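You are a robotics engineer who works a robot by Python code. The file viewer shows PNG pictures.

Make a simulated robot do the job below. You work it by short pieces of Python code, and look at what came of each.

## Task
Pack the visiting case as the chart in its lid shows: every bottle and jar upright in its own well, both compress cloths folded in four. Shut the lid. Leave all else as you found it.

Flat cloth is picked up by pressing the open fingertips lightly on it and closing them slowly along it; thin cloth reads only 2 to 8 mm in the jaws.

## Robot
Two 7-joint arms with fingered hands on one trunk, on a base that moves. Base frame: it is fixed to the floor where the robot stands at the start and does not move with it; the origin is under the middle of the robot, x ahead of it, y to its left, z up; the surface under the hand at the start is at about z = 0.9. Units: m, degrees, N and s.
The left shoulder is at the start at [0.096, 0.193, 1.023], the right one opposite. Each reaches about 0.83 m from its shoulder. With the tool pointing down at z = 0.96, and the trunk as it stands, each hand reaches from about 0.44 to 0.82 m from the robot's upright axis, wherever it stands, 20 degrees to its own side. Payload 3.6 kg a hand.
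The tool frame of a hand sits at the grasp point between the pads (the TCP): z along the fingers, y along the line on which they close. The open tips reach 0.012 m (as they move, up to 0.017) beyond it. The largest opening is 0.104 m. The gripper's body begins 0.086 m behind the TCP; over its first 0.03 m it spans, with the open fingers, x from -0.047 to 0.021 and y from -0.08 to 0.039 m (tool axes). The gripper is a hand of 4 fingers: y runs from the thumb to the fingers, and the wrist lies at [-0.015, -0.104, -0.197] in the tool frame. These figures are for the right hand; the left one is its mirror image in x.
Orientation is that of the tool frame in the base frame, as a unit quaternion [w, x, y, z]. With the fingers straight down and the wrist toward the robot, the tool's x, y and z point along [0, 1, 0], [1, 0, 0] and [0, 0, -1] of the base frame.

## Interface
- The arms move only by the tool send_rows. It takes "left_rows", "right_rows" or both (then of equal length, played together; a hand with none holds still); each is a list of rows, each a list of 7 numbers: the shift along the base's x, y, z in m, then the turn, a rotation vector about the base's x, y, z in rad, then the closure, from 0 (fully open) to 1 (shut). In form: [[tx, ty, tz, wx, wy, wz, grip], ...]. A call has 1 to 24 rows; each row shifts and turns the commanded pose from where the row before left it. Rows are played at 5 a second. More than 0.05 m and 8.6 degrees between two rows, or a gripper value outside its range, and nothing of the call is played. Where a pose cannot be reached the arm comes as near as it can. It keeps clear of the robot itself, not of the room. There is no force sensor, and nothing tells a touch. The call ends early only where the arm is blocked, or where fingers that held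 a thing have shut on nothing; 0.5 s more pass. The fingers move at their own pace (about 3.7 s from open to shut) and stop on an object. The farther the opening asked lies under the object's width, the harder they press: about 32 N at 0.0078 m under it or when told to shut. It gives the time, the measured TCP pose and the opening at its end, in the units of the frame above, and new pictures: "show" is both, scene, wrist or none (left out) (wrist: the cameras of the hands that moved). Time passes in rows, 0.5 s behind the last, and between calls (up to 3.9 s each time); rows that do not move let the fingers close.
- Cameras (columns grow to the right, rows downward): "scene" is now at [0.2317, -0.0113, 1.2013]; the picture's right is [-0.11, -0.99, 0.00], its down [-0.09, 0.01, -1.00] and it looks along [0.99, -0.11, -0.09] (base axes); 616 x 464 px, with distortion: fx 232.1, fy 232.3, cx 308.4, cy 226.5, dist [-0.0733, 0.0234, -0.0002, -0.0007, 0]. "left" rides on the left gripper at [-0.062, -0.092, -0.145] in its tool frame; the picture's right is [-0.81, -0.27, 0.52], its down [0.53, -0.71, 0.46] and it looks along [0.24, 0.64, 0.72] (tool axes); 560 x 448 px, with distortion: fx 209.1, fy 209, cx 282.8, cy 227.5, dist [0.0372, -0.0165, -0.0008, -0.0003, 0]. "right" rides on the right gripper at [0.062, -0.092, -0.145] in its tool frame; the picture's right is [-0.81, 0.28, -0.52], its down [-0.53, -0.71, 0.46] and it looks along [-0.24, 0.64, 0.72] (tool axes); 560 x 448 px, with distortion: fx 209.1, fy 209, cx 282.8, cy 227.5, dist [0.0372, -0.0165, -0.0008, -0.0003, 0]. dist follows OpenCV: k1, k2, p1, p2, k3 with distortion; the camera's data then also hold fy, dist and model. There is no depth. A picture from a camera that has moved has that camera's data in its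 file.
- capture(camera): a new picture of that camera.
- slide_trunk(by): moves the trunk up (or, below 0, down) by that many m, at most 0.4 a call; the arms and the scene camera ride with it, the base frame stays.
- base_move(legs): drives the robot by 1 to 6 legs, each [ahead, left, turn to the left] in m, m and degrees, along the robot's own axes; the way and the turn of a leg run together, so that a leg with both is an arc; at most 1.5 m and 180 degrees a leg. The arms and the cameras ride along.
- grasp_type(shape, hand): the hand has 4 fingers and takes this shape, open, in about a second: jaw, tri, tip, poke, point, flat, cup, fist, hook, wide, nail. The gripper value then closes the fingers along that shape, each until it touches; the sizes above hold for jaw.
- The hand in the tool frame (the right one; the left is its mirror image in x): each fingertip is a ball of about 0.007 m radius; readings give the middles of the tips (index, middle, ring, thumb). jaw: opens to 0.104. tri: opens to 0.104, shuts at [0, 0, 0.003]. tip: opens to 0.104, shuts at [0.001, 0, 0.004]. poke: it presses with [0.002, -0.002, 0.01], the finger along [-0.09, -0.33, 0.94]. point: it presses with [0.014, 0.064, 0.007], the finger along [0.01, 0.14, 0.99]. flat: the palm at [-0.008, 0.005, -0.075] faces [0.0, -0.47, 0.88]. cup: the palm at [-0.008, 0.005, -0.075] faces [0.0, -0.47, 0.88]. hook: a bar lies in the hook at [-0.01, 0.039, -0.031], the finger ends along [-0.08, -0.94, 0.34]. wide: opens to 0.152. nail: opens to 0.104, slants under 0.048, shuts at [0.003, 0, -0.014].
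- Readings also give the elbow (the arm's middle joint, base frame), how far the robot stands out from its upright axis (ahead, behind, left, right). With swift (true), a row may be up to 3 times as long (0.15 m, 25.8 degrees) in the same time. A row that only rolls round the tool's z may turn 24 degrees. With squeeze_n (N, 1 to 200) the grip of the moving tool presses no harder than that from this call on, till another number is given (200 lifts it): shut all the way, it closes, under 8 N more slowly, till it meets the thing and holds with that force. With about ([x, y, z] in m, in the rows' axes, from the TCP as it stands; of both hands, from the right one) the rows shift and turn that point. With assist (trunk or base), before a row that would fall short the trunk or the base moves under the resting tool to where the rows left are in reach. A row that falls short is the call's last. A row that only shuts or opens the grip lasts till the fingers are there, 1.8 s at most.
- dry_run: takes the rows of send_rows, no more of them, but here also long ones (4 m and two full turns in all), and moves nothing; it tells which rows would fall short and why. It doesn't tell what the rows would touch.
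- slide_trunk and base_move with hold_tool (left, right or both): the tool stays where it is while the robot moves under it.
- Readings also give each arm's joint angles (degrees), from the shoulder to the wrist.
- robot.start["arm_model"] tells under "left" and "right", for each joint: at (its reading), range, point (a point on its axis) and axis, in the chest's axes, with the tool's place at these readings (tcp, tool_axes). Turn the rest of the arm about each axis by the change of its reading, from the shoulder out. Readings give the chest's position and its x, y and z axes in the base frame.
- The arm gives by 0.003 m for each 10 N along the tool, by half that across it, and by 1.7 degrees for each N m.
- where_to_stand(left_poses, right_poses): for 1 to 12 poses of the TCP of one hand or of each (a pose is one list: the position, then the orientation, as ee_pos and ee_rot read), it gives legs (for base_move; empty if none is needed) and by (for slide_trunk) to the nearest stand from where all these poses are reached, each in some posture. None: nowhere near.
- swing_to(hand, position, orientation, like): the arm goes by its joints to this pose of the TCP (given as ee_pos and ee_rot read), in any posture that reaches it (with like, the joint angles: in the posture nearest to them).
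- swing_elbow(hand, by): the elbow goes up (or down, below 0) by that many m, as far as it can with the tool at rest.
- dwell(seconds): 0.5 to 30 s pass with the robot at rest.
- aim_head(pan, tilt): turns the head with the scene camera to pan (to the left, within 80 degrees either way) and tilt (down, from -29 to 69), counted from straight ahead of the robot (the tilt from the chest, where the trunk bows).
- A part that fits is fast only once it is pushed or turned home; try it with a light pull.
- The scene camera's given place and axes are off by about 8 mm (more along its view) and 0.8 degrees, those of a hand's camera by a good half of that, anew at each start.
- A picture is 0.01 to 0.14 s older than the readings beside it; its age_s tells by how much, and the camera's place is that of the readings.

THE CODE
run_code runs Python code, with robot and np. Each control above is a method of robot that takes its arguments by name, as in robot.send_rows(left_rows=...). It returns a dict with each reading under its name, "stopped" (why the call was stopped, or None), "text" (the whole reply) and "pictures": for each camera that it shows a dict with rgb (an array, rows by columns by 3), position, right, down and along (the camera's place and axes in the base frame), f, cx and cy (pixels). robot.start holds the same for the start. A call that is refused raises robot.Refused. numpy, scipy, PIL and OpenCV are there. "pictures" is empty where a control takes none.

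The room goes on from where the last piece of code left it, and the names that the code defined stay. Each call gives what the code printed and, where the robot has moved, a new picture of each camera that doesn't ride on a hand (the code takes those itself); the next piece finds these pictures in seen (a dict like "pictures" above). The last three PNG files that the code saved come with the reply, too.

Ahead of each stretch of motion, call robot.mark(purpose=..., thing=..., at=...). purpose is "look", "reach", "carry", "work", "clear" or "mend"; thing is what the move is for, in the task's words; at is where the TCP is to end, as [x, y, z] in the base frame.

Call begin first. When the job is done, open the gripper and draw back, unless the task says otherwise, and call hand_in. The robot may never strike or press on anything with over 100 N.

Request:
begin()

```text
The code runs in /workdir/runs/start0.
time: 0.0
left_ee_pos: [0.5221, 0.0988, 1.1979]
left_ee_rot: [0.001, 0.708, 0.706, 0.0]
left_opening: 0.1037
left_shape: jaw
left_fingertips: [[-0.0063, 0.0575, 0.0034], [0.0106, 0.0586, 0.0041], [0.0287, 0.0602, 0.0], [0.0, -0.0589, 0.0017]]
left_joint angles: [164.2, 27.4, -71.1, 79.9, 86.9, -108.7, 52.0]
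left_elbow: [0.32, 0.312, 1.207]
right_ee_pos: [0.396, -0.2802, 1.2421]
right_ee_rot: [0.001, 0.707, 0.707, 0.001]
right_opening: 0.1037
right_shape: jaw
right_fingertips: [[0.0062, 0.0577, 0.0027], [-0.0111, 0.0587, 0.0039], [-0.0282, 0.0591, 0.0006], [0.0002, -0.0587, 0.002]]
right_joint angles: [42.5, 134.3, 41.8, 88.5, 126.6, -92.0, 26.5]
right_elbow: [0.094, -0.402, 1.256]
trunk travel left (down, up): [-0.251, 0.286]
robot x, y, heading: [-0.0016, 0.0007, 0.0]
stands out: [0.6, 0.29, 0.39, 0.48]
chest position: [0.0799, 0.0, 1.035]
chest axes: [[0.8015, 0.0, -0.598], [0.0, 1.0, 0.0], [0.598, 0.0, 0.8015]]
head pan, tilt: [-6.3, 5.2]
at 0 s; pictures: scene
```

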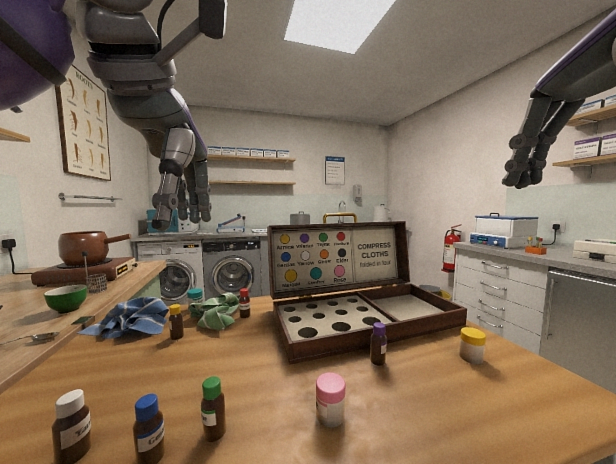

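```python
import numpy as np, cv2, json
from PIL import Image
print(robot.start.keys())
print({k:v for k,v in robot.start.items() if k not in('pictures','text')})
for c in ['scene','left','right']:
    r=robot.capture(camera=c)
    p=r['pictures'][c]
    print(c,{k:v for k,v in p.items() if k!='rgb'})
    im=Image.fromarray(p['rgb']); im=im.resize((im.width*2,im.height*2),Image.LANCZOS); im.save(f'{c}0.png')
```

```text
dict_keys(['stopped', 'text', 'time', 'left_ee_pos', 'left_ee_rot', 'left_opening', 'left_shape', 'left_fingertips', 'left_joint angles', 'left_elbow', 'right_ee_pos', 'right_ee_rot', 'right_opening', 'right_shape', 'right_fingertips', 'right_joint angles', 'right_elbow', 'trunk travel left (down, up)', 'robot x, y, heading', 'stands out', 'chest position', 'chest axes', 'head pan, tilt', 'pictures', 'arm_model'])
{'stopped': None, 'time': 0.0, 'left_ee_pos': [0.5221, 0.0988, 1.1979], 'left_ee_rot': [0.001, 0.708, 0.706, 0.0], 'left_opening': 0.1037, 'left_shape': 'jaw', 'left_fingertips': [[-0.0063, 0.0575, 0.0034], [0.0106, 0.0586, 0.0041], [0.0287, 0.0602, 0.0], [0.0, -0.0589, 0.0017]], 'left_joint angles': [164.2, 27.4, -71.1, 79.9, 86.9, -108.7, 52.0], 'left_elbow': [0.32, 0.312, 1.207], 'right_ee_pos': [0.396, -0.2802, 1.2421], 'right_ee_rot': [0.001, 0.707, 0.707, 0.001], 'right_opening': 0.1037, 'right_shape': 'jaw', 'right_fingertips': [[0.0062, 0.0577, 0.0027], [-0.0111, 0.0587, 0.0039], [-0.0282, 0.0591, 0.0006], [0.0002, -0.0587, 0.002]], 'right_joint angles': [42.5, 134.3, 41.8, 88.5, 126.6, -92.0, 26.5], 'right_elbow': [0.094, -0.402, 1.256], 'trunk travel left (down, up)': [-0.251, 0.286], 'robot x, y, heading': [-0.0016, 0.0007, 0.0], 'stands out': [0.6, 0.29, 0.39, 0.48], 'chest position': [0.0799, 0.0, 1.035], 'chest axes': [[0.8015, 0.0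, -0.598], [0.0, 1.0, 0.0], [0.598, 0.0, 0.8015]], 'head pan, tilt': [-6.3, 5.2], 'arm_model': {'left': {'at': [164.2, 27.39, -71.1, 79.9, 86.92, -108.73, 52.01], 'range': [[-66.0, 170.0], [-23.0, 147.0], [-147.0, 147.0], [2.0, 144.0], [-164.0, 164.0], [-115.0, 115.0], [-172.0, 172.0]], 'point': [[0.02, 0.1246, 0.0], [0.02, 0.1926, 0.0], [0.0426, 0.2357, 0.08], [0.0898, 0.3117, 0.2813], [0.0841, 0.2604, 0.3631], [0.0552, 0.1142, 0.4902], [0.108, 0.1141, 0.4749]], 'axis': [[0.0, -1.0, 0.0], [-0.9622, 0.0, 0.2724], [-0.2418, -0.4601, -0.8543], [0.9509, -0.2876, -0.1143], [0.1478, 0.7463, -0.649], [-0.2205, -0.6148, -0.7572], [-0.9605, 0.0019, 0.2782]], 'slides': [False, False, False, False, False, False, False], 'tcp': [0.257, 0.0988, 0.395], 'tool_axes': [[0.002, 1.0, 0.0003], [0.8002, -0.0018, 0.5997], [0.5997, -0.001, -0.8002]]}, 'right': {'at': [42.46, 134.3, 41.78, 88.46, 126.57, -92.01, 26.49], 'range': [[-66.0, 170.0], [-23.0, 147.0], [-147.0, 147.0], [2.0, 144.0], [-164.0, 164.0], [-115.0, 115.0], [-172.0, 172.0]], 'point': [[0.02, -0.1246, 0.0], [0.02, -0.1926, 0.0], [-0.0241, -0.2596, 0.0482], [-0.1204, -0.4024, 0.1857], [-0.1145, -0.3825, 0.2801], [-0.0723, -0.2952, 0.4502], [-0.0195, -0.2952, 0.4349]], 'axis': [[0.0, -1.0, 0.0], [-0.7377, 0.0, -0.6751], [-0.4715, -0.7158, 0.5152], [-0.8518, 0.5208, -0.056], [0.2155, 0.4459, 0.8688], [0.1241, -0.895, 0.4285], [0.9605, -0.0002, -0.2784]], 'slides': [False, False, False, False, False, False, False], 'tcp': [0.1295, -0.2802, 0.355], 'tool_axes': [[0.0001, 1.0, -0.0002], [0.8004, 0.0, 0.5995], [0.5995, -0.0002, -0.8004]]}}}
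scene {'position': array([ 0.2317, -0.0113,  1.2013]), 'right': array([-0.11  , -0.9939,  0.    ]), 'down': array([-0.0904,  0.01  , -0.9959]), 'along': array([ 0.9898, -0.1095, -0.0909]), 'f': 232.1, 'cx': 308.4, 'cy': 226.5, 'fy': 232.3, 'dist': array([-0.0733,  0.0234, -0.0002, -0.0007,  0.    ]), 'model': 'radial', 'age_s': 0.042}
left {'position': array([0.4298, 0.0366, 1.342 ]), 'right': array([-0.2744, -0.8108, -0.517 ]), 'down': array([-0.7111,  0.533 , -0.4583]), 'along': array([ 0.6472,  0.242 , -0.7228]), 'f': 209.1, 'cx': 282.8, 'cy': 227.5, 'fy': 209.0, 'dist': array([ 0.0372, -0.0165, -0.0008, -0.0003,  0.    ]), 'model': 'radial', 'age_s': 0.027}
right {'position': array([ 0.3038, -0.2179,  1.3864]), 'right': array([ 0.2741, -0.8098,  0.5187]), 'down': array([-0.7117, -0.5336, -0.4569]), 'along': array([ 0.6467, -0.244 , -0.7226]), 'f': 209.1, 'cx': 282.8, 'cy': 227.5, 'fy': 209.0, 'dist': array([ 0.0372, -0.0165, -0.0008, -0.0003,  0.    ]), 'model': 'radial', 'age_s': 0.028}
at 0 s; pictures: scene0.png, left0.png, right0.png
```

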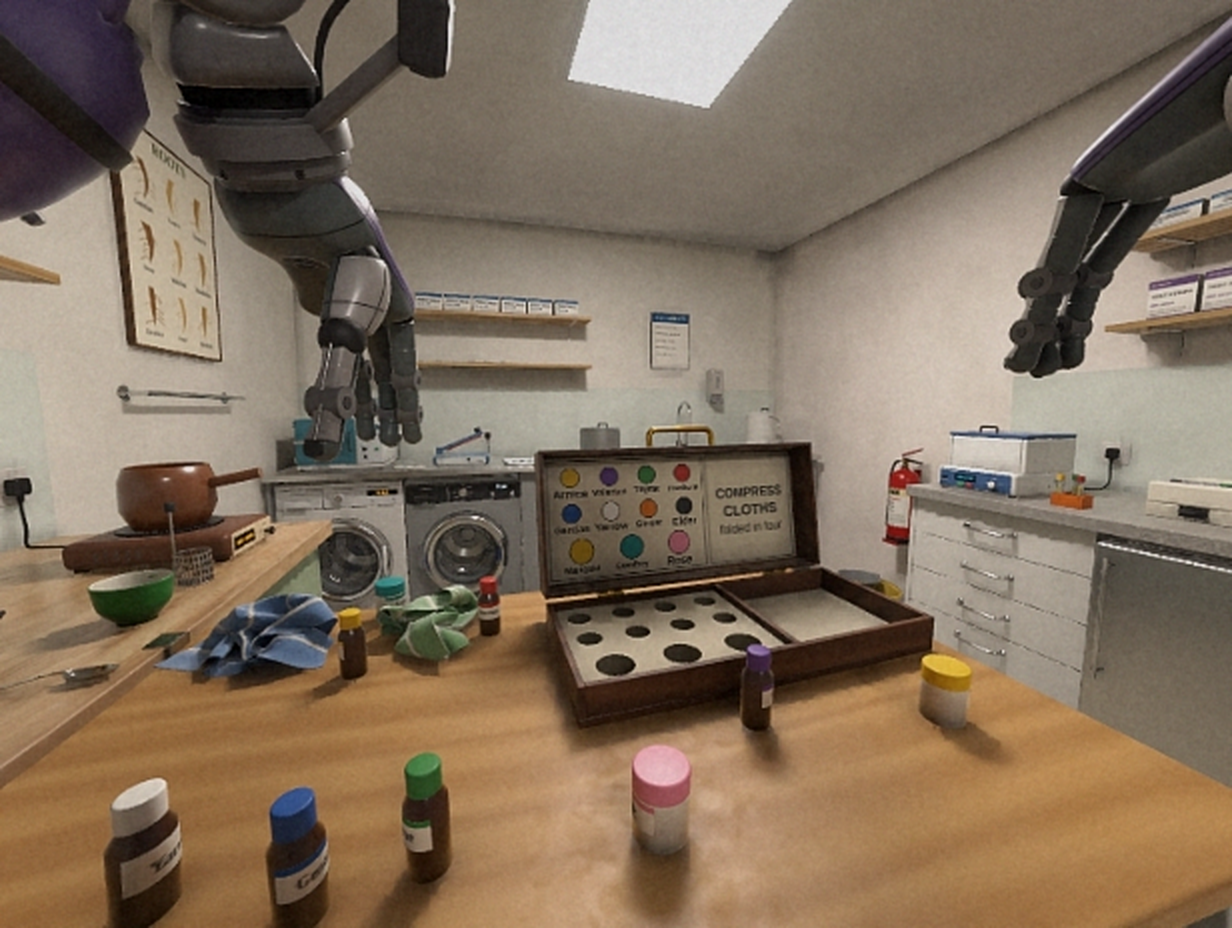

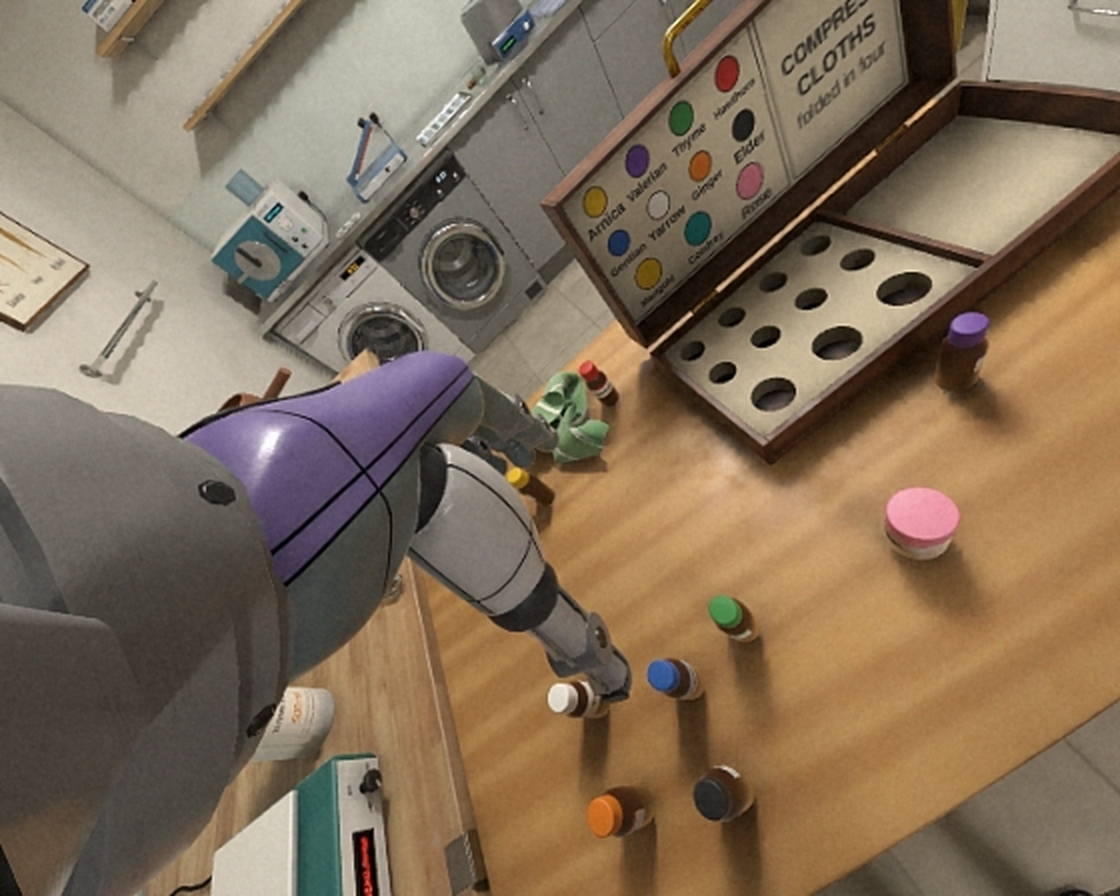

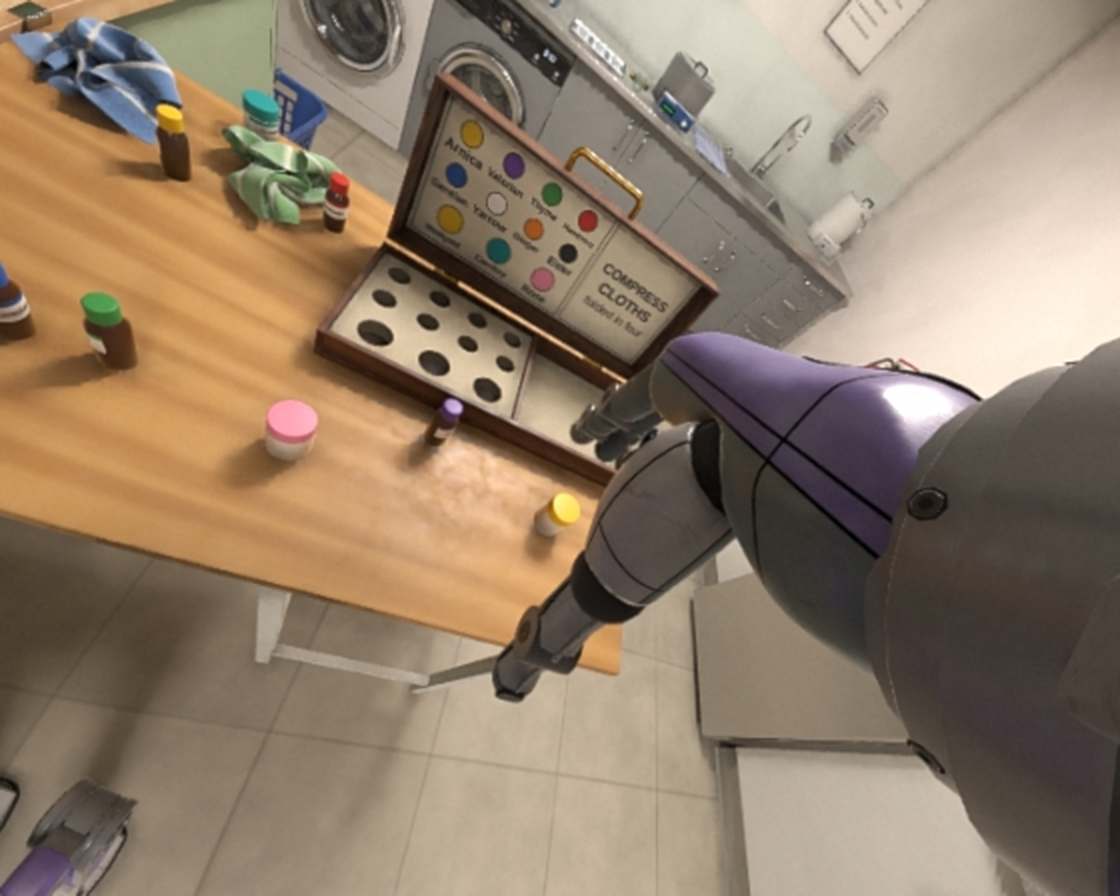

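```python
from scipy.spatial.transform import Rotation as Rot
from scipy.optimize import least_squares
import pickle
def Kd(p): return np.array([[p['f'],0,p['cx']],[0,p.get('fy',p['f']),p['cy']],[0,0,1.]]), np.array(p['dist'],float)
def Rc(p): return np.array([p['right'],p['down'],p['along']]).T
def ray(p,uv):
    K,d=Kd(p)
    n=cv2.undistortPointsIter(np.array([[uv]],float),K,d,None,None,(3,100,1e-9))[0,0]
    v=Rc(p)@np.array([n[0],n[1],1.]); return np.array(p['position']),v/np.linalg.norm(v)
def onz(p,uv,z):
    o,v=ray(p,uv); return o+v*(z-o[2])/v[2]
def proj(p,P):
    K,d=Kd(p); P=np.atleast_2d(np.array(P,float))
    c=(P-p['position'])@Rc(p)
    x=c[:,0]/c[:,2]; y=c[:,1]/c[:,2]; r2=x*x+y*y
    k=1+d[0]*r2+d[1]*r2*r2
    xd=x*k+2*d[2]*x*y+d[3]*(r2+2*x*x); yd=y*k+d[2]*(r2+2*y*y)+2*d[3]*x*y
    return np.stack([K[0,0]*xd+K[0,2],K[1,1]*yd+K[1,2]],1)
def tri(obs):
    A=np.zeros((3,3));b=np.zeros(3)
    for p,uv in obs:
        o,v=ray(p,uv); M=np.eye(3)-np.outer(v,v); A+=M;b+=M@o
    P=np.linalg.solve(A,b)
    return P,[np.round(proj(p,P)[0]-np.array(uv),1) for p,uv in obs]
def cap(c): return robot.capture(camera=c)['pictures'][c]
def crop(p,x0,y0,x1,y1,s=6,name='crop.png',grid=10,pts=None):
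    a=p['rgb'] if isinstance(p,dict) else p
    im=cv2.resize(np.ascontiguousarray(a[y0:y1,x0:x1]),None,fx=s,fy=s,interpolation=cv2.INTER_CUBIC)
    if grid:
        for x in range((x0//grid+1)*grid,x1,grid):
            X=int((x-x0+.5)*s); cv2.line(im,(X,0),(X,8),(255,255,0),1)
            if x%(2*grid)==0: cv2.putText(im,str(x),(X-12,20),0,0.4,(255,255,0),1)
        for y in range((y0//grid+1)*grid,y1,grid):
            Y=int((y-y0+.5)*s); cv2.line(im,(0,Y),(8,Y),(255,255,0),1)
            if y%(2*grid)==0: cv2.putText(im,str(y),(10,Y+4),0,0.4,(255,255,0),1)
    if pts is not None:
        for u,v in pts:
            cv2.circle(im,(int((u-x0+.5)*s),int((v-y0+.5)*s)),2,(0,255,255),-1)
    Image.fromarray(im).save(name)
S0=cap('scene');L0=cap('left');R0=cap('right')
robot.mark(purpose='look',thing='the table with bottles, cloths and case',at=[0.5221,0.0988,1.1979])
r=robot.aim_head(pan=5,tilt=32)
print(r['text'])
S1=cap('scene')
crop(S1,0,0,616,464,2,'s1.png',grid=20)
print({k:v for k,v in S1.items() if k!='rgb'})
```

```text
time: 1.3
left_ee_pos: [0.5221, 0.0989, 1.1979]
left_ee_rot: [0.001, 0.708, 0.706, 0.0]
left_opening: 0.1037
left_shape: jaw
left_fingertips: [[-0.0063, 0.0575, 0.0034], [0.0106, 0.0586, 0.0041], [0.0287, 0.0602, 0.0], [0.0, -0.0589, 0.0017]]
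left_joint angles: [164.2, 27.4, -71.1, 79.9, 86.9, -108.7, 52.0]
left_elbow: [0.32, 0.312, 1.207]
right_ee_pos: [0.396, -0.2802, 1.2421]
right_ee_rot: [0.001, 0.707, 0.707, 0.001]
right_opening: 0.1037
right_shape: jaw
right_fingertips: [[0.0062, 0.0577, 0.0027], [-0.0111, 0.0587, 0.0039], [-0.0282, 0.0591, 0.0006], [0.0002, -0.0587, 0.002]]
right_joint angles: [42.5, 134.3, 41.8, 88.5, 126.6, -92.0, 26.5]
right_elbow: [0.094, -0.402, 1.256]
trunk travel left (down, up): [-0.251, 0.286]
robot x, y, heading: [-0.0016, 0.0007, 0.0]
stands out: [0.6, 0.29, 0.39, 0.48]
chest position: [0.0799, 0.0, 1.0351]
chest axes: [[0.8015, 0.0, -0.598], [0.0, 1.0, 0.0], [0.598, 0.0, 0.8015]]
head pan, tilt: [5.0, 31.9]
{'position': array([0.2281, 0.0086, 1.1536]), 'right': array([ 0.0876, -0.9962,  0.    ]), 'down': array([-0.5265, -0.0463, -0.8489]), 'along': array([ 0.8456,  0.0743, -0.5285]), 'f': 232.1, 'cx': 308.4, 'cy': 226.5, 'fy': 232.3, 'dist': array([-0.0733,  0.0234, -0.0002, -0.0007,  0.    ]), 'model': 'radial', 'age_s': 0.047}
at 1 s; pictures: scene, s1.png
```

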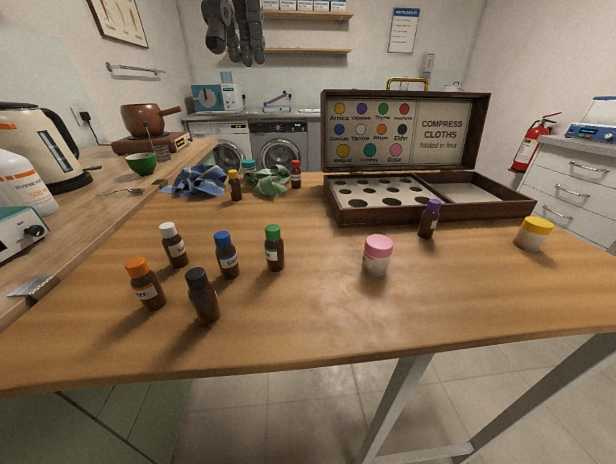

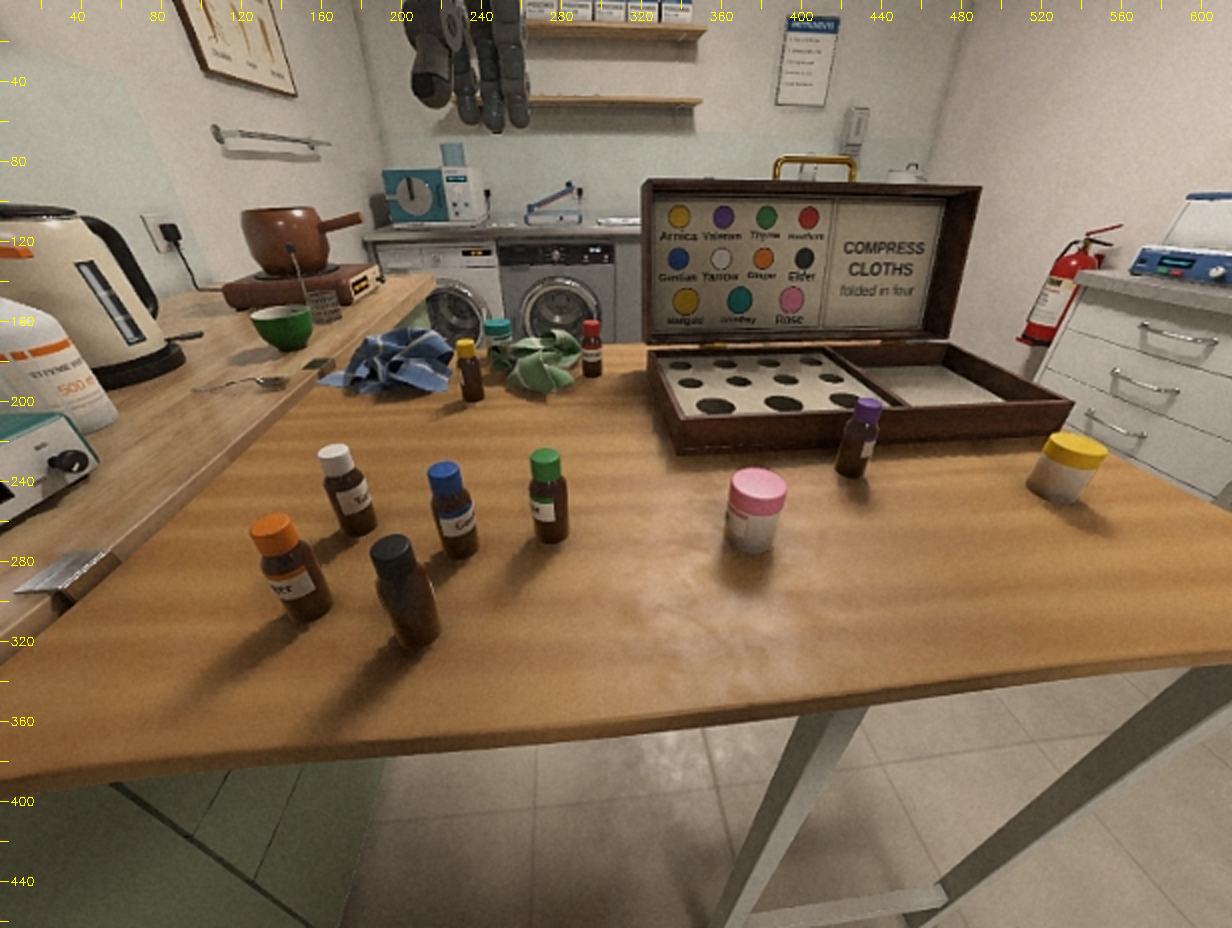

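```python
def capn(c,n=4):
    ps=[cap(c) for _ in range(n)]
    p=dict(ps[-1]); p['rgb']=np.mean([q['rgb'].astype(float) for q in ps],0).round().astype(np.uint8); return p
S1=capn('scene');L0=capn('left');R0=capn('right')
crop(S1,310,70,560,260,5,'a.png')
crop(L0,260,0,560,290,4,'b.png')
crop(R0,130,20,370,280,4,'c.png')
```

```text
at 1 s; pictures: a.png, b.png, c.png
```

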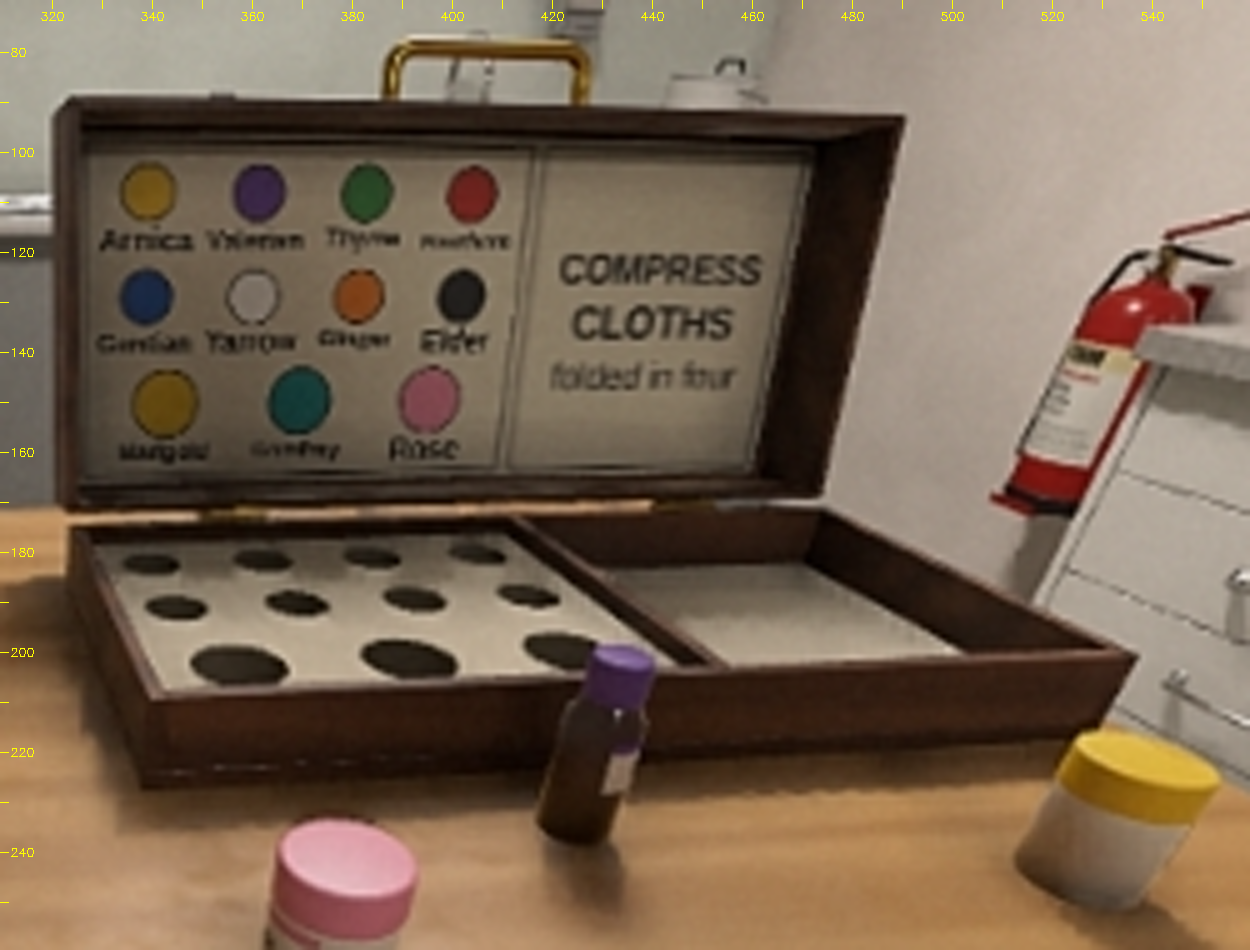

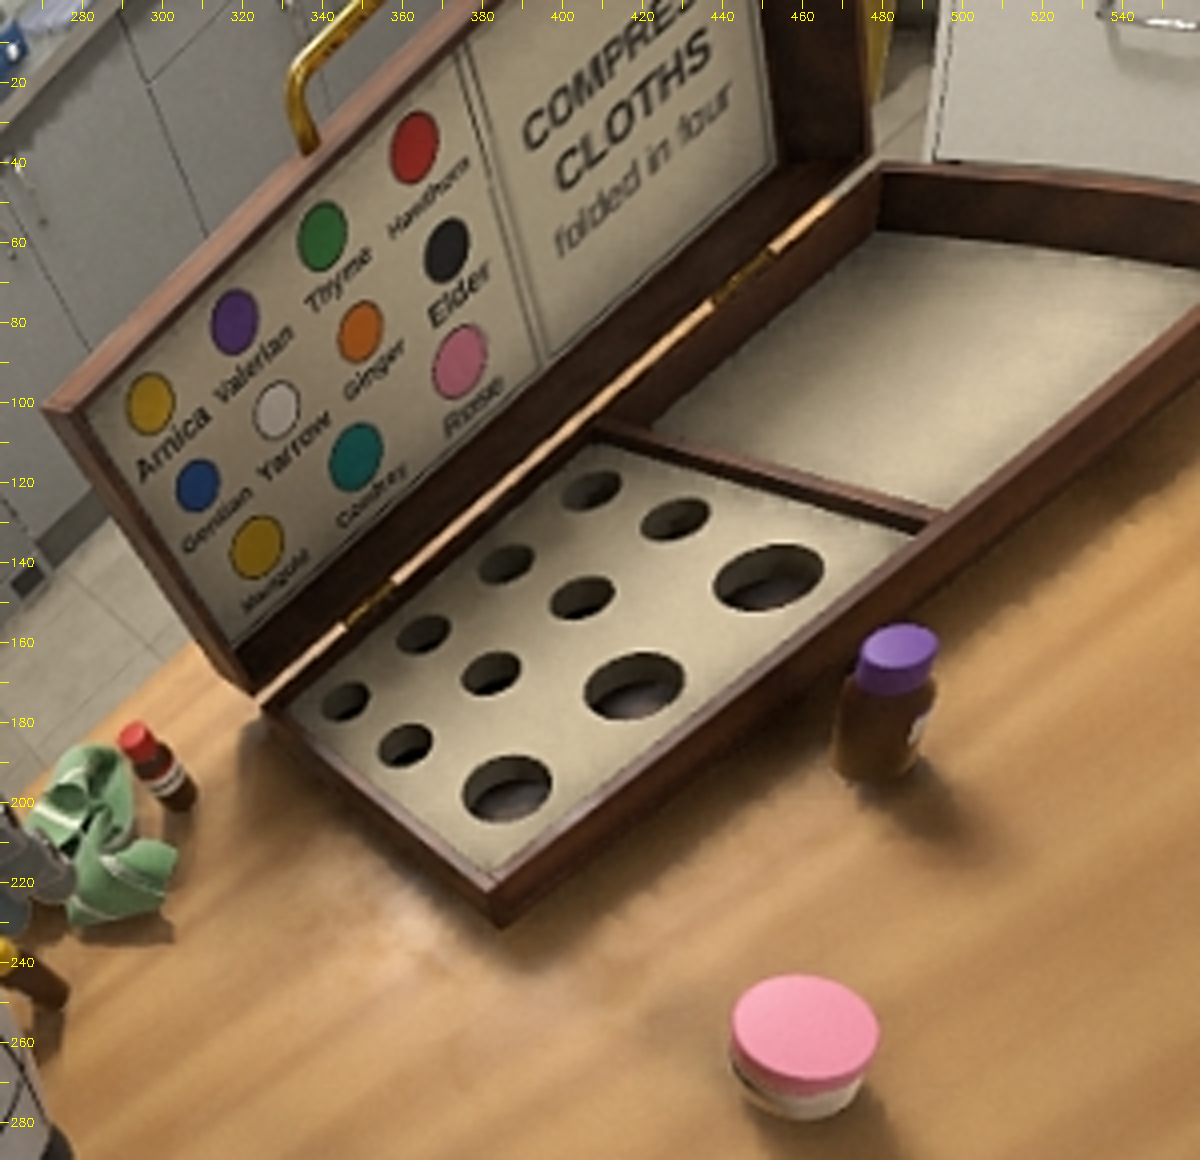

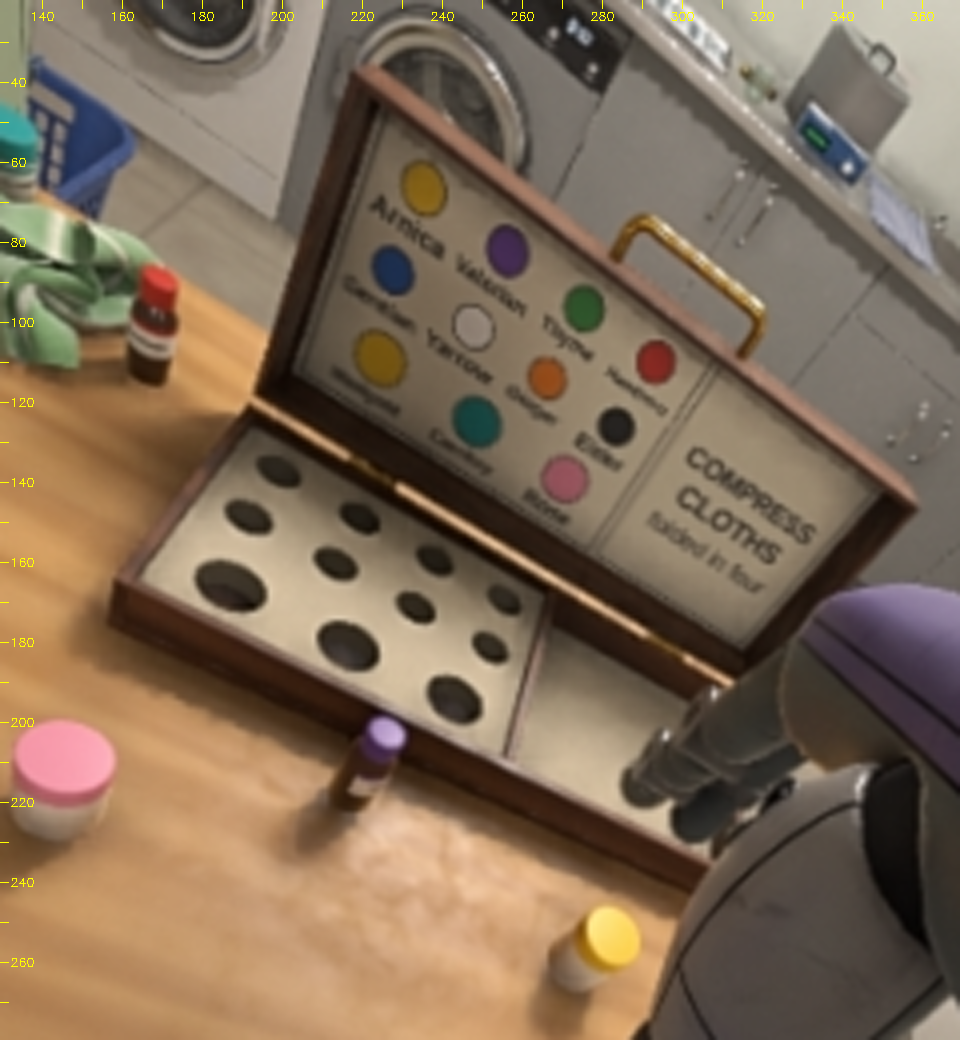

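```python
S0=S0
def blob(p,uv,rad=14,s=4,mode='dark',thr=None,ret=False):
    u,v=uv; x0=int(max(0,u-rad));y0=int(max(0,v-rad))
    a=p['rgb'][y0:int(v+rad+1),x0:int(u+rad+1)].astype(np.float32)
    im=cv2.resize(a,None,fx=s,fy=s,interpolation=cv2.INTER_CUBIC)
    cu,cv_=int((u-x0+.5)*s),int((v-y0+.5)*s)
    if mode=='dark':
        g=im.mean(2); lo=np.percentile(g[cv_-s:cv_+s,cu-s:cu+s],50); hi=np.percentile(g,75)
        m=g<(thr or (lo+hi)/2+3)
    else:
        c=np.median(im[cv_-s:cv_+s,cu-s:cu+s].reshape(-1,3),0)
        d=np.linalg.norm(im-c,axis=2); m=d<(thr or 28)
    n,lab=cv2.connectedComponents(m.astype(np.uint8))
    mm=(lab==lab[cv_,cu]).astype(np.uint8)
    cs,_=cv2.findContours(mm,cv2.RETR_EXTERNAL,cv2.CHAIN_APPROX_NONE); c=max(cs,key=len)
    (ex,ey),(A,B),ang=cv2.fitEllipse(c)
    out=np.array([(ex+.5)/s-.5+x0,(ey+.5)/s-.5+y0])
    if ret: return out,(A/s,B/s,ang),(c[:,0,:]+.5)/s-.5+[x0,y0]
    return out
def cp(x0,y0,s): return lambda X,Y:(x0+X/s-.5,y0+Y/s-.5)
a=cp(310,70,5);b=cp(260,0,4);c=cp(130,20,4)
names=['arnica','valerian','thyme','hawthorn','gentian','yarrow','ginger','elder','marigold','comfrey','rose']
wS=[a(*q) for q in [(151,564),(263,560),(372,557),(476,553),(176,607),(297,603),(414,599),(528,596),(240,665),(409,659),(567,652)]]
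wL=[b(*q) for q in [(345,701),(424,634),(506,564),(591,490),(405,745),(491,673),(582,597),(675,519),(507,789),(634,686),(768,577)]]
wR=[c(*q) for q in [(279,471),(360,517),(435,560),(505,600),(249,517),(336,563),(416,607),(490,647),(231,586),(348,646),(454,700)]]
dS=[a(*q) for q in [(148,191),(259,192),(367,193),(471,194),(146,296),(253,296),(358,296),(461,296),(165,403),(299,400),(430,399)]]
dL=[b(*q) for q in [(150,403),(235,321),(322,236),(414,147),(198,486),(277,409),(360,331),(446,250),(257,547),(356,456),(460,361)]]
dR=[c(*q) for q in [(424,188),(507,250),(584,308),(656,362),(393,270),(474,327),(547,378),(617,426),(380,358),(477,421),(565,479)]]
obsW={}
for i,n in enumerate(names):
    o=[]
    for p,w in((S1,wS),(L0,wL),(R0,wR)):
        try: q=blob(p,w[i],rad=16 if i>7 else 11)
        except Exception as e: q=np.array(w[i])
        if np.linalg.norm(q-w[i])>1: print('far',n,q,w[i]); q=np.array(w[i])
        o.append((p,q))
    obsW[n]=o
    P,e=tri(o); print(n,P.round(4),e)
for i,n in enumerate(names):
    P,e=tri([(S1,dS[i]),(L0,dL[i]),(R0,dR[i])]); print('dot',n,P.round(4),e)
crop(S1,100,140,320,340,5,'a.png')
crop(L0,240,170,420,440,4,'b.png')
crop(R0,0,0,200,240,5,'c.png')
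```

```text
far arnica [337.42555809 179.60383129] (339.7, 182.3)
far arnica [341.47103071 173.6540308 ] (345.75, 174.75)
far arnica [199.81864548 133.13461447] (199.25, 137.25)
arnica [ 0.8328 -0.0293  0.9255] [array([ 2., -1.]), array([-2.1,  2.4]), array([0.5, 0.6])]
far valerian [361.95992184 176.50354815] (362.1, 181.5)
far valerian [361.97407627 154.30993366] (365.5, 158.0)
far valerian [221.01929474 143.17861652] (219.5, 148.75)
valerian [ 0.8424 -0.0908  0.9265] [array([ 2., -1.]), array([-2.2,  2.3]), array([0.4, 0.5])]
far thyme [383.21973896 177.45394993] (383.9, 180.9)
far thyme [382.98420429 137.17864037] (386.0, 140.5)
far thyme [238.81241798 155.41572905] (238.25, 159.5)
thyme [ 0.8524 -0.1522  0.927 ] [array([ 2., -1.]), array([-2.3,  2.4]), array([0.3, 0.4])]
far hawthorn [404.51489162 176.79131317] (404.7, 180.1)
far hawthorn [405.51060867 118.14617777] (407.25, 122.0)
far hawthorn [257.22455502 167.1472702 ] (255.75, 169.5)
hawthorn [ 0.8628 -0.2131  0.9277] [array([ 2.4, -0.8]), array([-2.6,  2.7]), array([0.2, 0.1])]
gentian [ 0.7751 -0.0397  0.9248] [array([ 1.9, -1.1]), array([-2.1,  2.1]), array([0.5, 0.8])]
yarrow [ 0.7859 -0.1013  0.9252] [array([ 2., -1.]), array([-2.3,  2.1]), array([0.3, 0.6])]
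ginger [ 0.7955 -0.1627  0.9264] [array([ 2.1, -0.9]), array([-2.5,  2.2]), array([0.2, 0.4])]
elder [ 0.806  -0.2244  0.9267] [array([ 2. , -0.9]), array([-2.5,  2.3]), array([0.2, 0.3])]
marigold [ 0.7116 -0.0647  0.9237] [array([ 1.8, -1.2]), array([-2.3,  2.1]), array([0.6, 0.8])]
comfrey [ 0.7248 -0.1443  0.9246] [array([ 1.7, -1.1]), array([-2.4,  2.1]), array([0.4, 0.6])]
far rose [422.33645439 208.0009613 ] (422.9, 199.9)
rose [ 0.7384 -0.2227  0.9255] [array([ 2.5, -0.8]), array([-3.2,  2.3]), array([0.1, 0.2])]
dot arnica [ 0.9548 -0.0218  1.1007] [array([ 2.6, -0.8]), array([-2.4,  2.9]), array([0. , 0.3])]
dot valerian [ 0.9638 -0.0847  1.1012] [array([ 2.6, -1. ]), array([-2.5,  3.1]), array([-0. ,  0.3])]
dot thyme [ 0.9744 -0.1472  1.1012] [array([ 2.5, -1. ]), array([-2.4,  3.3]), array([-0. ,  0.1])]
dot hawthorn [ 0.9848 -0.2099  1.1014] [array([ 2.8, -0.9]), array([-2.7,  3.6]), array([-0.1, -0.2])]
dot gentian [ 0.9446 -0.0234  1.0459] [array([ 2.5, -0.8]), array([-2.3,  2.6]), array([0.1, 0.4])]
dot yarrow [ 0.9568 -0.0865  1.0457] [array([ 2.6, -0.9]), array([-2.3,  3. ]), array([0.1, 0.1])]
dot ginger [ 0.9655 -0.1487  1.0465] [array([ 2.6, -1. ]), array([-2.4,  3.3]), array([0.1, 0.1])]
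dot elder [ 0.9767 -0.2117  1.0467] [array([ 2.5, -0.9]), array([-2.5,  3.3]), array([ 0., -0.])]
dot marigold [ 0.9379 -0.0379  0.9872] [array([ 2.3, -1. ]), array([-2.2,  2.7]), array([0.3, 0.4])]
dot comfrey [ 0.9503 -0.1191  0.9885] [array([ 2.4, -1. ]), array([-2.3,  2.9]), array([0.2, 0.2])]
dot rose [ 0.963  -0.2001  0.989 ] [array([ 2.4, -1. ]), array([-2.4,  3.2]), array([0.2, 0.1])]
at 1 s; pictures: a.png, b.png, c.png
```

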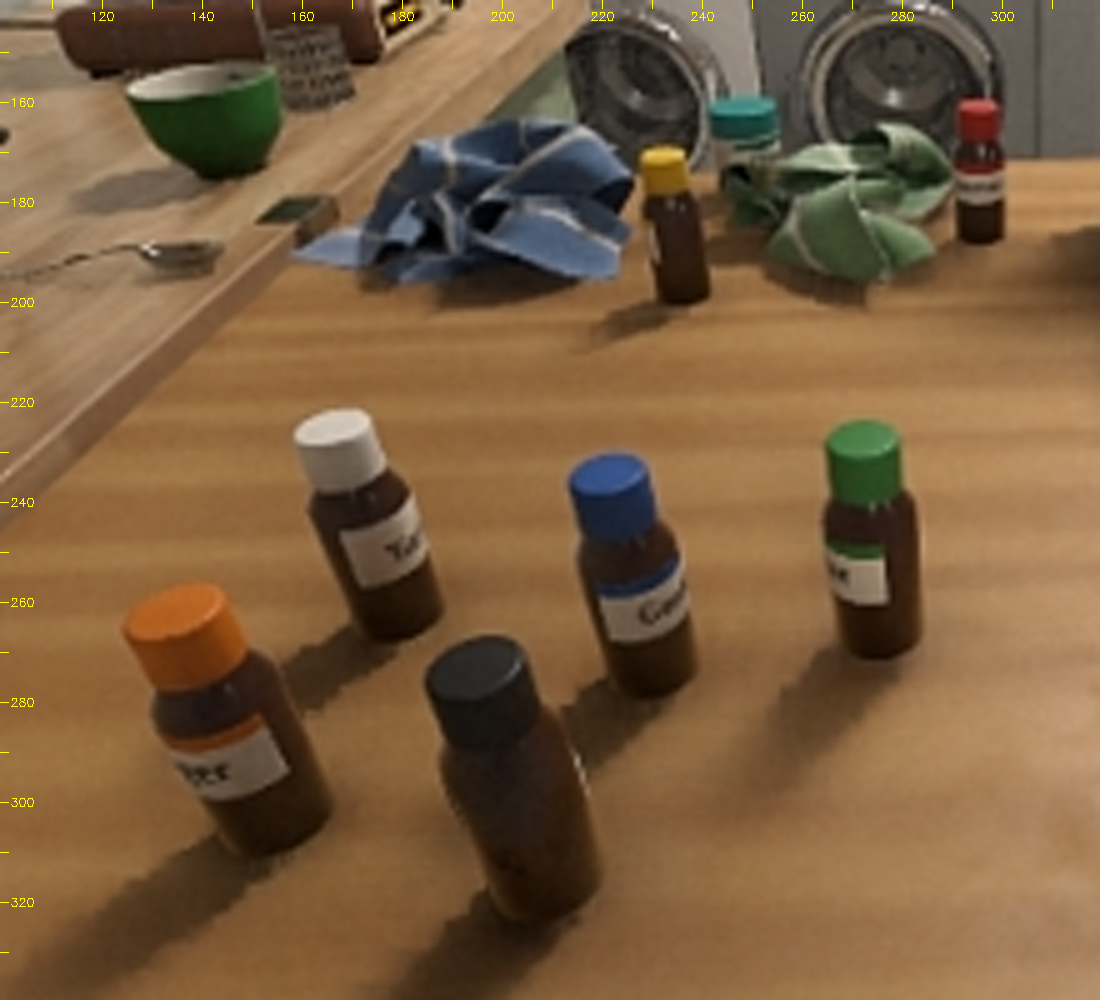

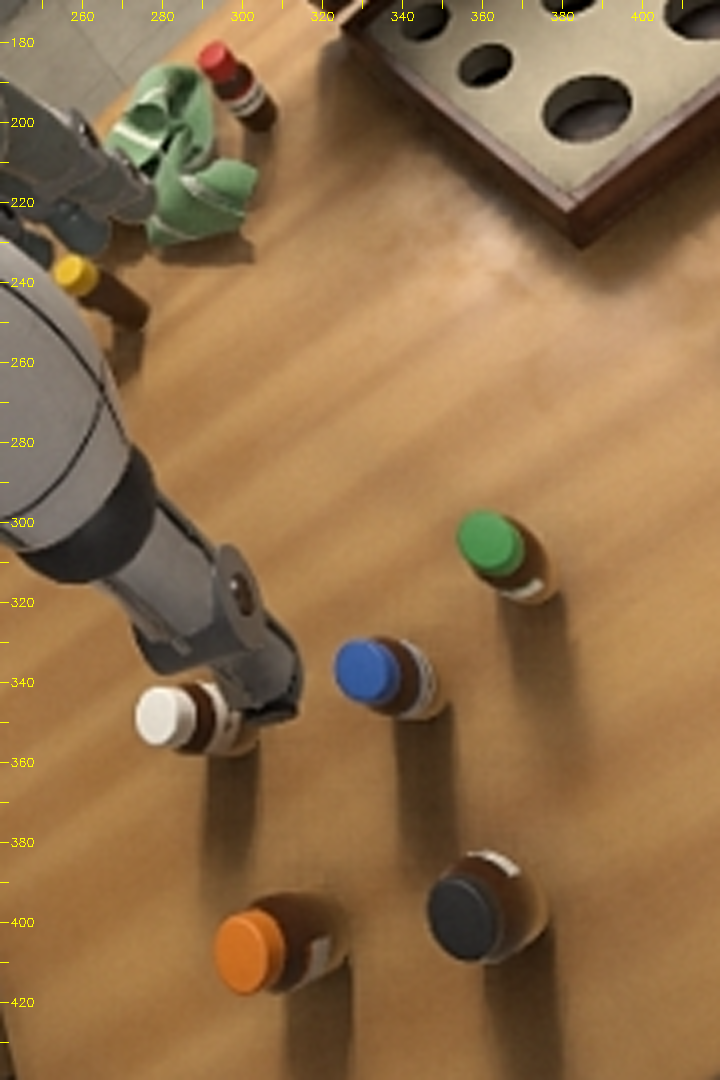

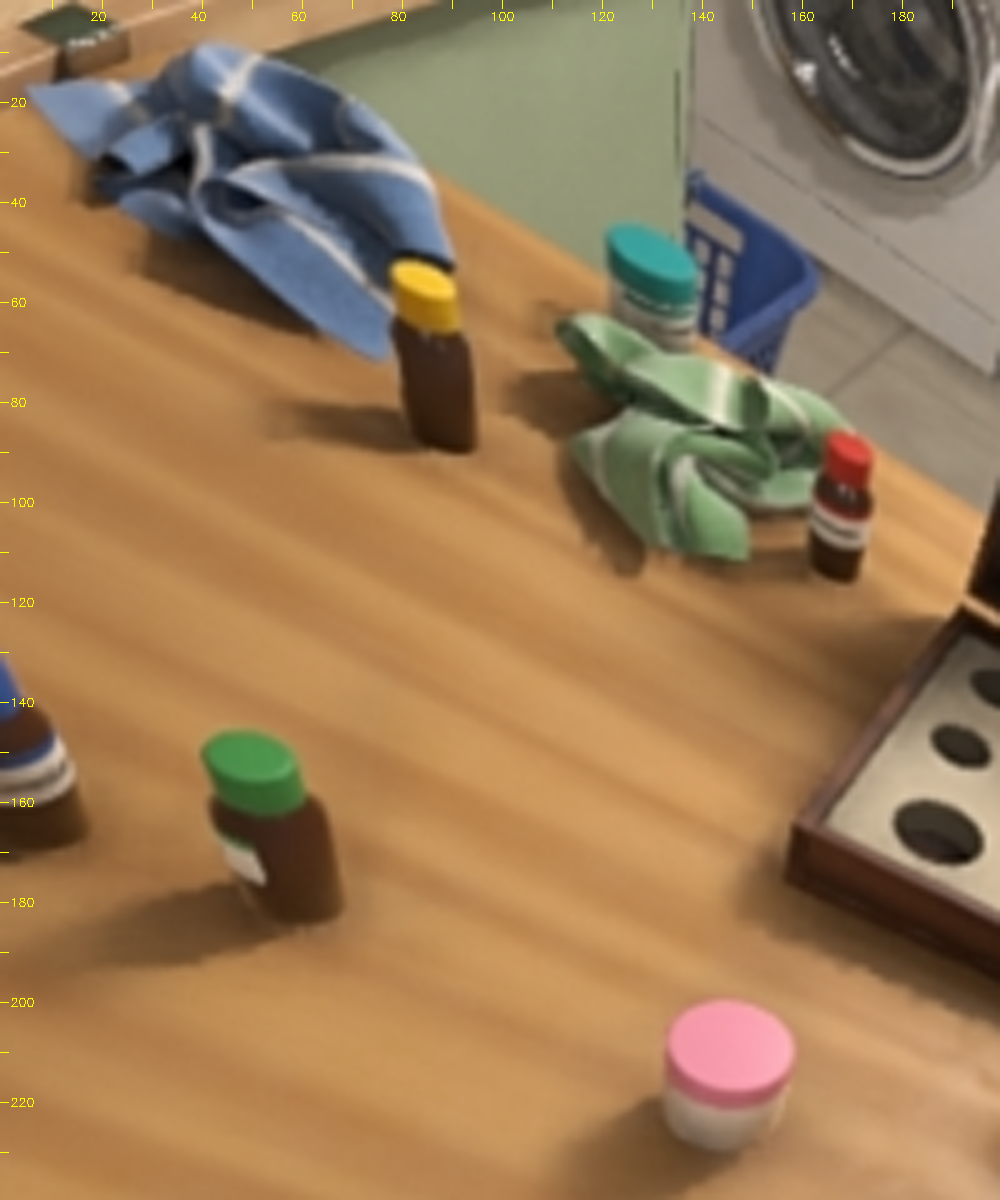

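```python
S1['cam']='scene';S0['cam']='scene';L0['cam']='left';R0['cam']='right'
OBS=[]
for n in names:
    for p,q in obsW[n]: OBS.append((p,'w_'+n,np.array(q),0.4))
for i,n in enumerate(names):
    for p,d in ((S1,dS),(L0,dL),(R0,dR)): OBS.append((p,'d_'+n,np.array(d[i]),0.4))
a2=cp(100,140,5);b2=cp(240,170,4);c2=cp(0,0,5)
capobs={'yarrow':[(S1,a2(333,428)),(L0,b2(158,717))],
'gentian':[(S1,a2(609,474)),(L0,b2(362,670))],
'thyme':[(S1,a2(863,441)),(L0,b2(486,540)),(R0,c2(249,755))],
'ginger':[(S1,a2(176,613)),(L0,b2(243,952))],
'elder':[(S1,a2(477,668)),(L0,b2(460,916))],
'arnica':[(S1,a2(662,155)),(L0,b2(72,273)),(R0,c2(423,278))],
'hawthorn':[(S1,a2(979,106)),(L0,b2(213,56)),(R0,c2(849,445))],
'comfrey':[(S1,a2(743,105)),(R0,c2(652,253))],
'rose':[(S1,a(346,858)),(L0,b(805,1027)),(R0,c2(730,1045))],
'valerian':[(S1,a(624,659)),(L0,b(899,648)),(R0,c(387,734))],
'marigold':[(S1,a(1146,763)),(R0,c(612,937))]}
for n,o in capobs.items():
    for p,q in o: OBS.append((p,'c_'+n,np.array(q),0.5))
# case corners (outer top rim)
corn={'FLtop':[(S1,a(158,700)),(L0,b(492,893)),(R0,c(118,580))],
'FLbot':[(S1,a(143,787)),(L0,b(503,928)),(R0,c(110,621))],
'BLtop':[(S1,a(68,527)),(L0,b(260,708)),(R0,c(250,407))],
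'BRtop':[(S1,a(830,508)),(L0,b(880,160))],
'LidTL':[(S1,a(71,97)),(L0,b(73,415)),(R0,c(354,71))],
'LidTR':[(S1,a(905,117)),(R0,c(917,510))]}
for n,o in corn.items():
    for p,q in o: OBS.append((p,'k_'+n,np.array(q),1.0))
CAL={c_:np.zeros(6) for c_ in('scene','left','right')}
def corr(p,cal=None):
    x=(cal or CAL)[p['cam']]; R=Rc(p); q=dict(p)
    q['position']=np.array(p['position'])+R@x[:3]
    R2=R@Rot.from_rotvec(x[3:]).as_matrix(); q['right'],q['down'],q['along']=R2.T
    return q
PRI={'scene':np.array([.005,.005,.008,.009,.009,.009]),'left':np.array([.003,.003,.004,.005,.005,.005]),'right':np.array([.003,.003,.004,.005,.005,.005])}
def BA(OBS,extra=None,verbose=True):
    global CAL
    pn=sorted({o[1] for o in OBS}); idx={n:i for i,n in enumerate(pn)}
    P0=np.array([tri([(corr(o[0]),o[2]) for o in OBS if o[1]==n])[0] for n in pn])
    pics={}
    for o in OBS: pics.setdefault(id(o[0]),(o[0],[]))[1].append(o)
    cams=['scene','left','right']
    def un(x): return {c_:x[6*i:6*i+6] for i,c_ in enumerate(cams)},x[18:].reshape(-1,3)
    def res(x):
        cal,P=un(x); r=[cal[c_]/PRI[c_] for c_ in cams]
        for p,os_ in pics.values():
            uv=proj(corr(p,cal),P[[idx[o[1]] for o in os_]])
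            r.append(((uv-np.array([o[2] for o in os_]))/np.array([o[3] for o in os_])[:,None]).ravel())
        if extra: r.append(np.array(extra({n:P[i] for n,i in idx.items()},cal)))
        return np.concatenate(r)
    s=least_squares(res,np.concatenate([CAL[c_] for c_ in cams]+[P0.ravel()]),loss='soft_l1',f_scale=2,x_scale=0.003)
    cal,P=un(s.x); CAL={k:v.copy() for k,v in cal.items()}
    if verbose:
        print('rms',np.sqrt(np.mean(s.fun**2)))
        for k,v in CAL.items(): print(k,(v[:3]*1000).round(1),np.degrees(v[3:]).round(2))
    return {n:P[i] for n,i in idx.items()}
def extra(P,cal):
    r=[]
    z=np.array([P['w_'+n][2] for n in names]); r+=list((z-z.mean())/0.0003)
    z=np.array([P['c_'+n][2] for n in names[:8]]); r+=list((z-z.mean())/0.0005)
    z=np.array([P['c_'+n][2] for n in names[8:]]); r+=list((z-z.mean())/0.0005)
    for g in (names[:4],names[4:8],names[8:]):
        z=np.array([P['d_'+n][2] for n in g]); r+=list((z-z.mean())/0.0003)
    return r
PT=BA(OBS,extra)
for n,v in PT.items(): print(n,v.round(4))
```

```text
rms 0.3614175807249148
scene [ 1.  -2.9  2.1] [-0.38  0.61  0.28]
left [-1.8 -1.4 -0.3] [-0.82  0.02 -0.15]
right [-1.5  3.1  0.7] [-0.15  0.47 -0.22]
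c_arnica [0.783  0.2443 0.9633]
c_comfrey [0.9427 0.2535 0.9416]
c_elder [0.4203 0.1575 0.9631]
c_gentian [0.5022 0.1576 0.9632]
c_ginger [0.4319 0.2455 0.9631]
c_hawthorn [0.8783 0.0949 0.9633]
c_marigold [ 0.6184 -0.3992  0.9415]
c_rose [ 0.5334 -0.0807  0.9416]
c_thyme [0.5266 0.0864 0.9632]
c_valerian [ 0.6437 -0.2034  0.9631]
c_yarrow [0.5196 0.2574 0.9633]
d_arnica [ 0.9603 -0.0241  1.0949]
d_comfrey [ 0.9574 -0.123   0.9809]
d_elder [ 0.9857 -0.2168  1.0394]
d_gentian [ 0.9502 -0.0259  1.0394]
d_ginger [ 0.9738 -0.1529  1.0394]
d_hawthorn [ 0.9943 -0.2148  1.0949]
d_marigold [ 0.9422 -0.0408  0.9809]
d_rose [ 0.9717 -0.2054  0.9809]
d_thyme [ 0.9826 -0.1509  1.0949]
d_valerian [ 0.9711 -0.0876  1.0949]
d_yarrow [ 0.9629 -0.0897  1.0394]
k_BLtop [0.8696 0.0135 0.9256]
k_BRtop [ 0.9573 -0.4623  0.9264]
k_FLbot [ 0.6579 -0.0248  0.8874]
k_FLtop [ 0.6565 -0.0267  0.9302]
k_LidTL [0.9069 0.0193 1.1425]
k_LidTR [ 0.9885 -0.4463  1.1424]
w_arnica [ 0.8355 -0.0321  0.9196]
w_comfrey [ 0.7266 -0.1479  0.9195]
w_elder [ 0.8105 -0.2293  0.9196]
w_gentian [ 0.7768 -0.0426  0.9196]
w_ginger [ 0.7994 -0.1668  0.9196]
w_hawthorn [ 0.869  -0.2185  0.9196]
w_marigold [ 0.7123 -0.0676  0.9195]
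w_rose [ 0.7412 -0.2274  0.9196]
w_thyme [ 0.8573 -0.1563  0.9196]
w_valerian [ 0.8464 -0.0942  0.9196]
w_yarrow [ 0.7882 -0.1046  0.9196]
at 1 s; pictures: none, as the robot has not moved
```

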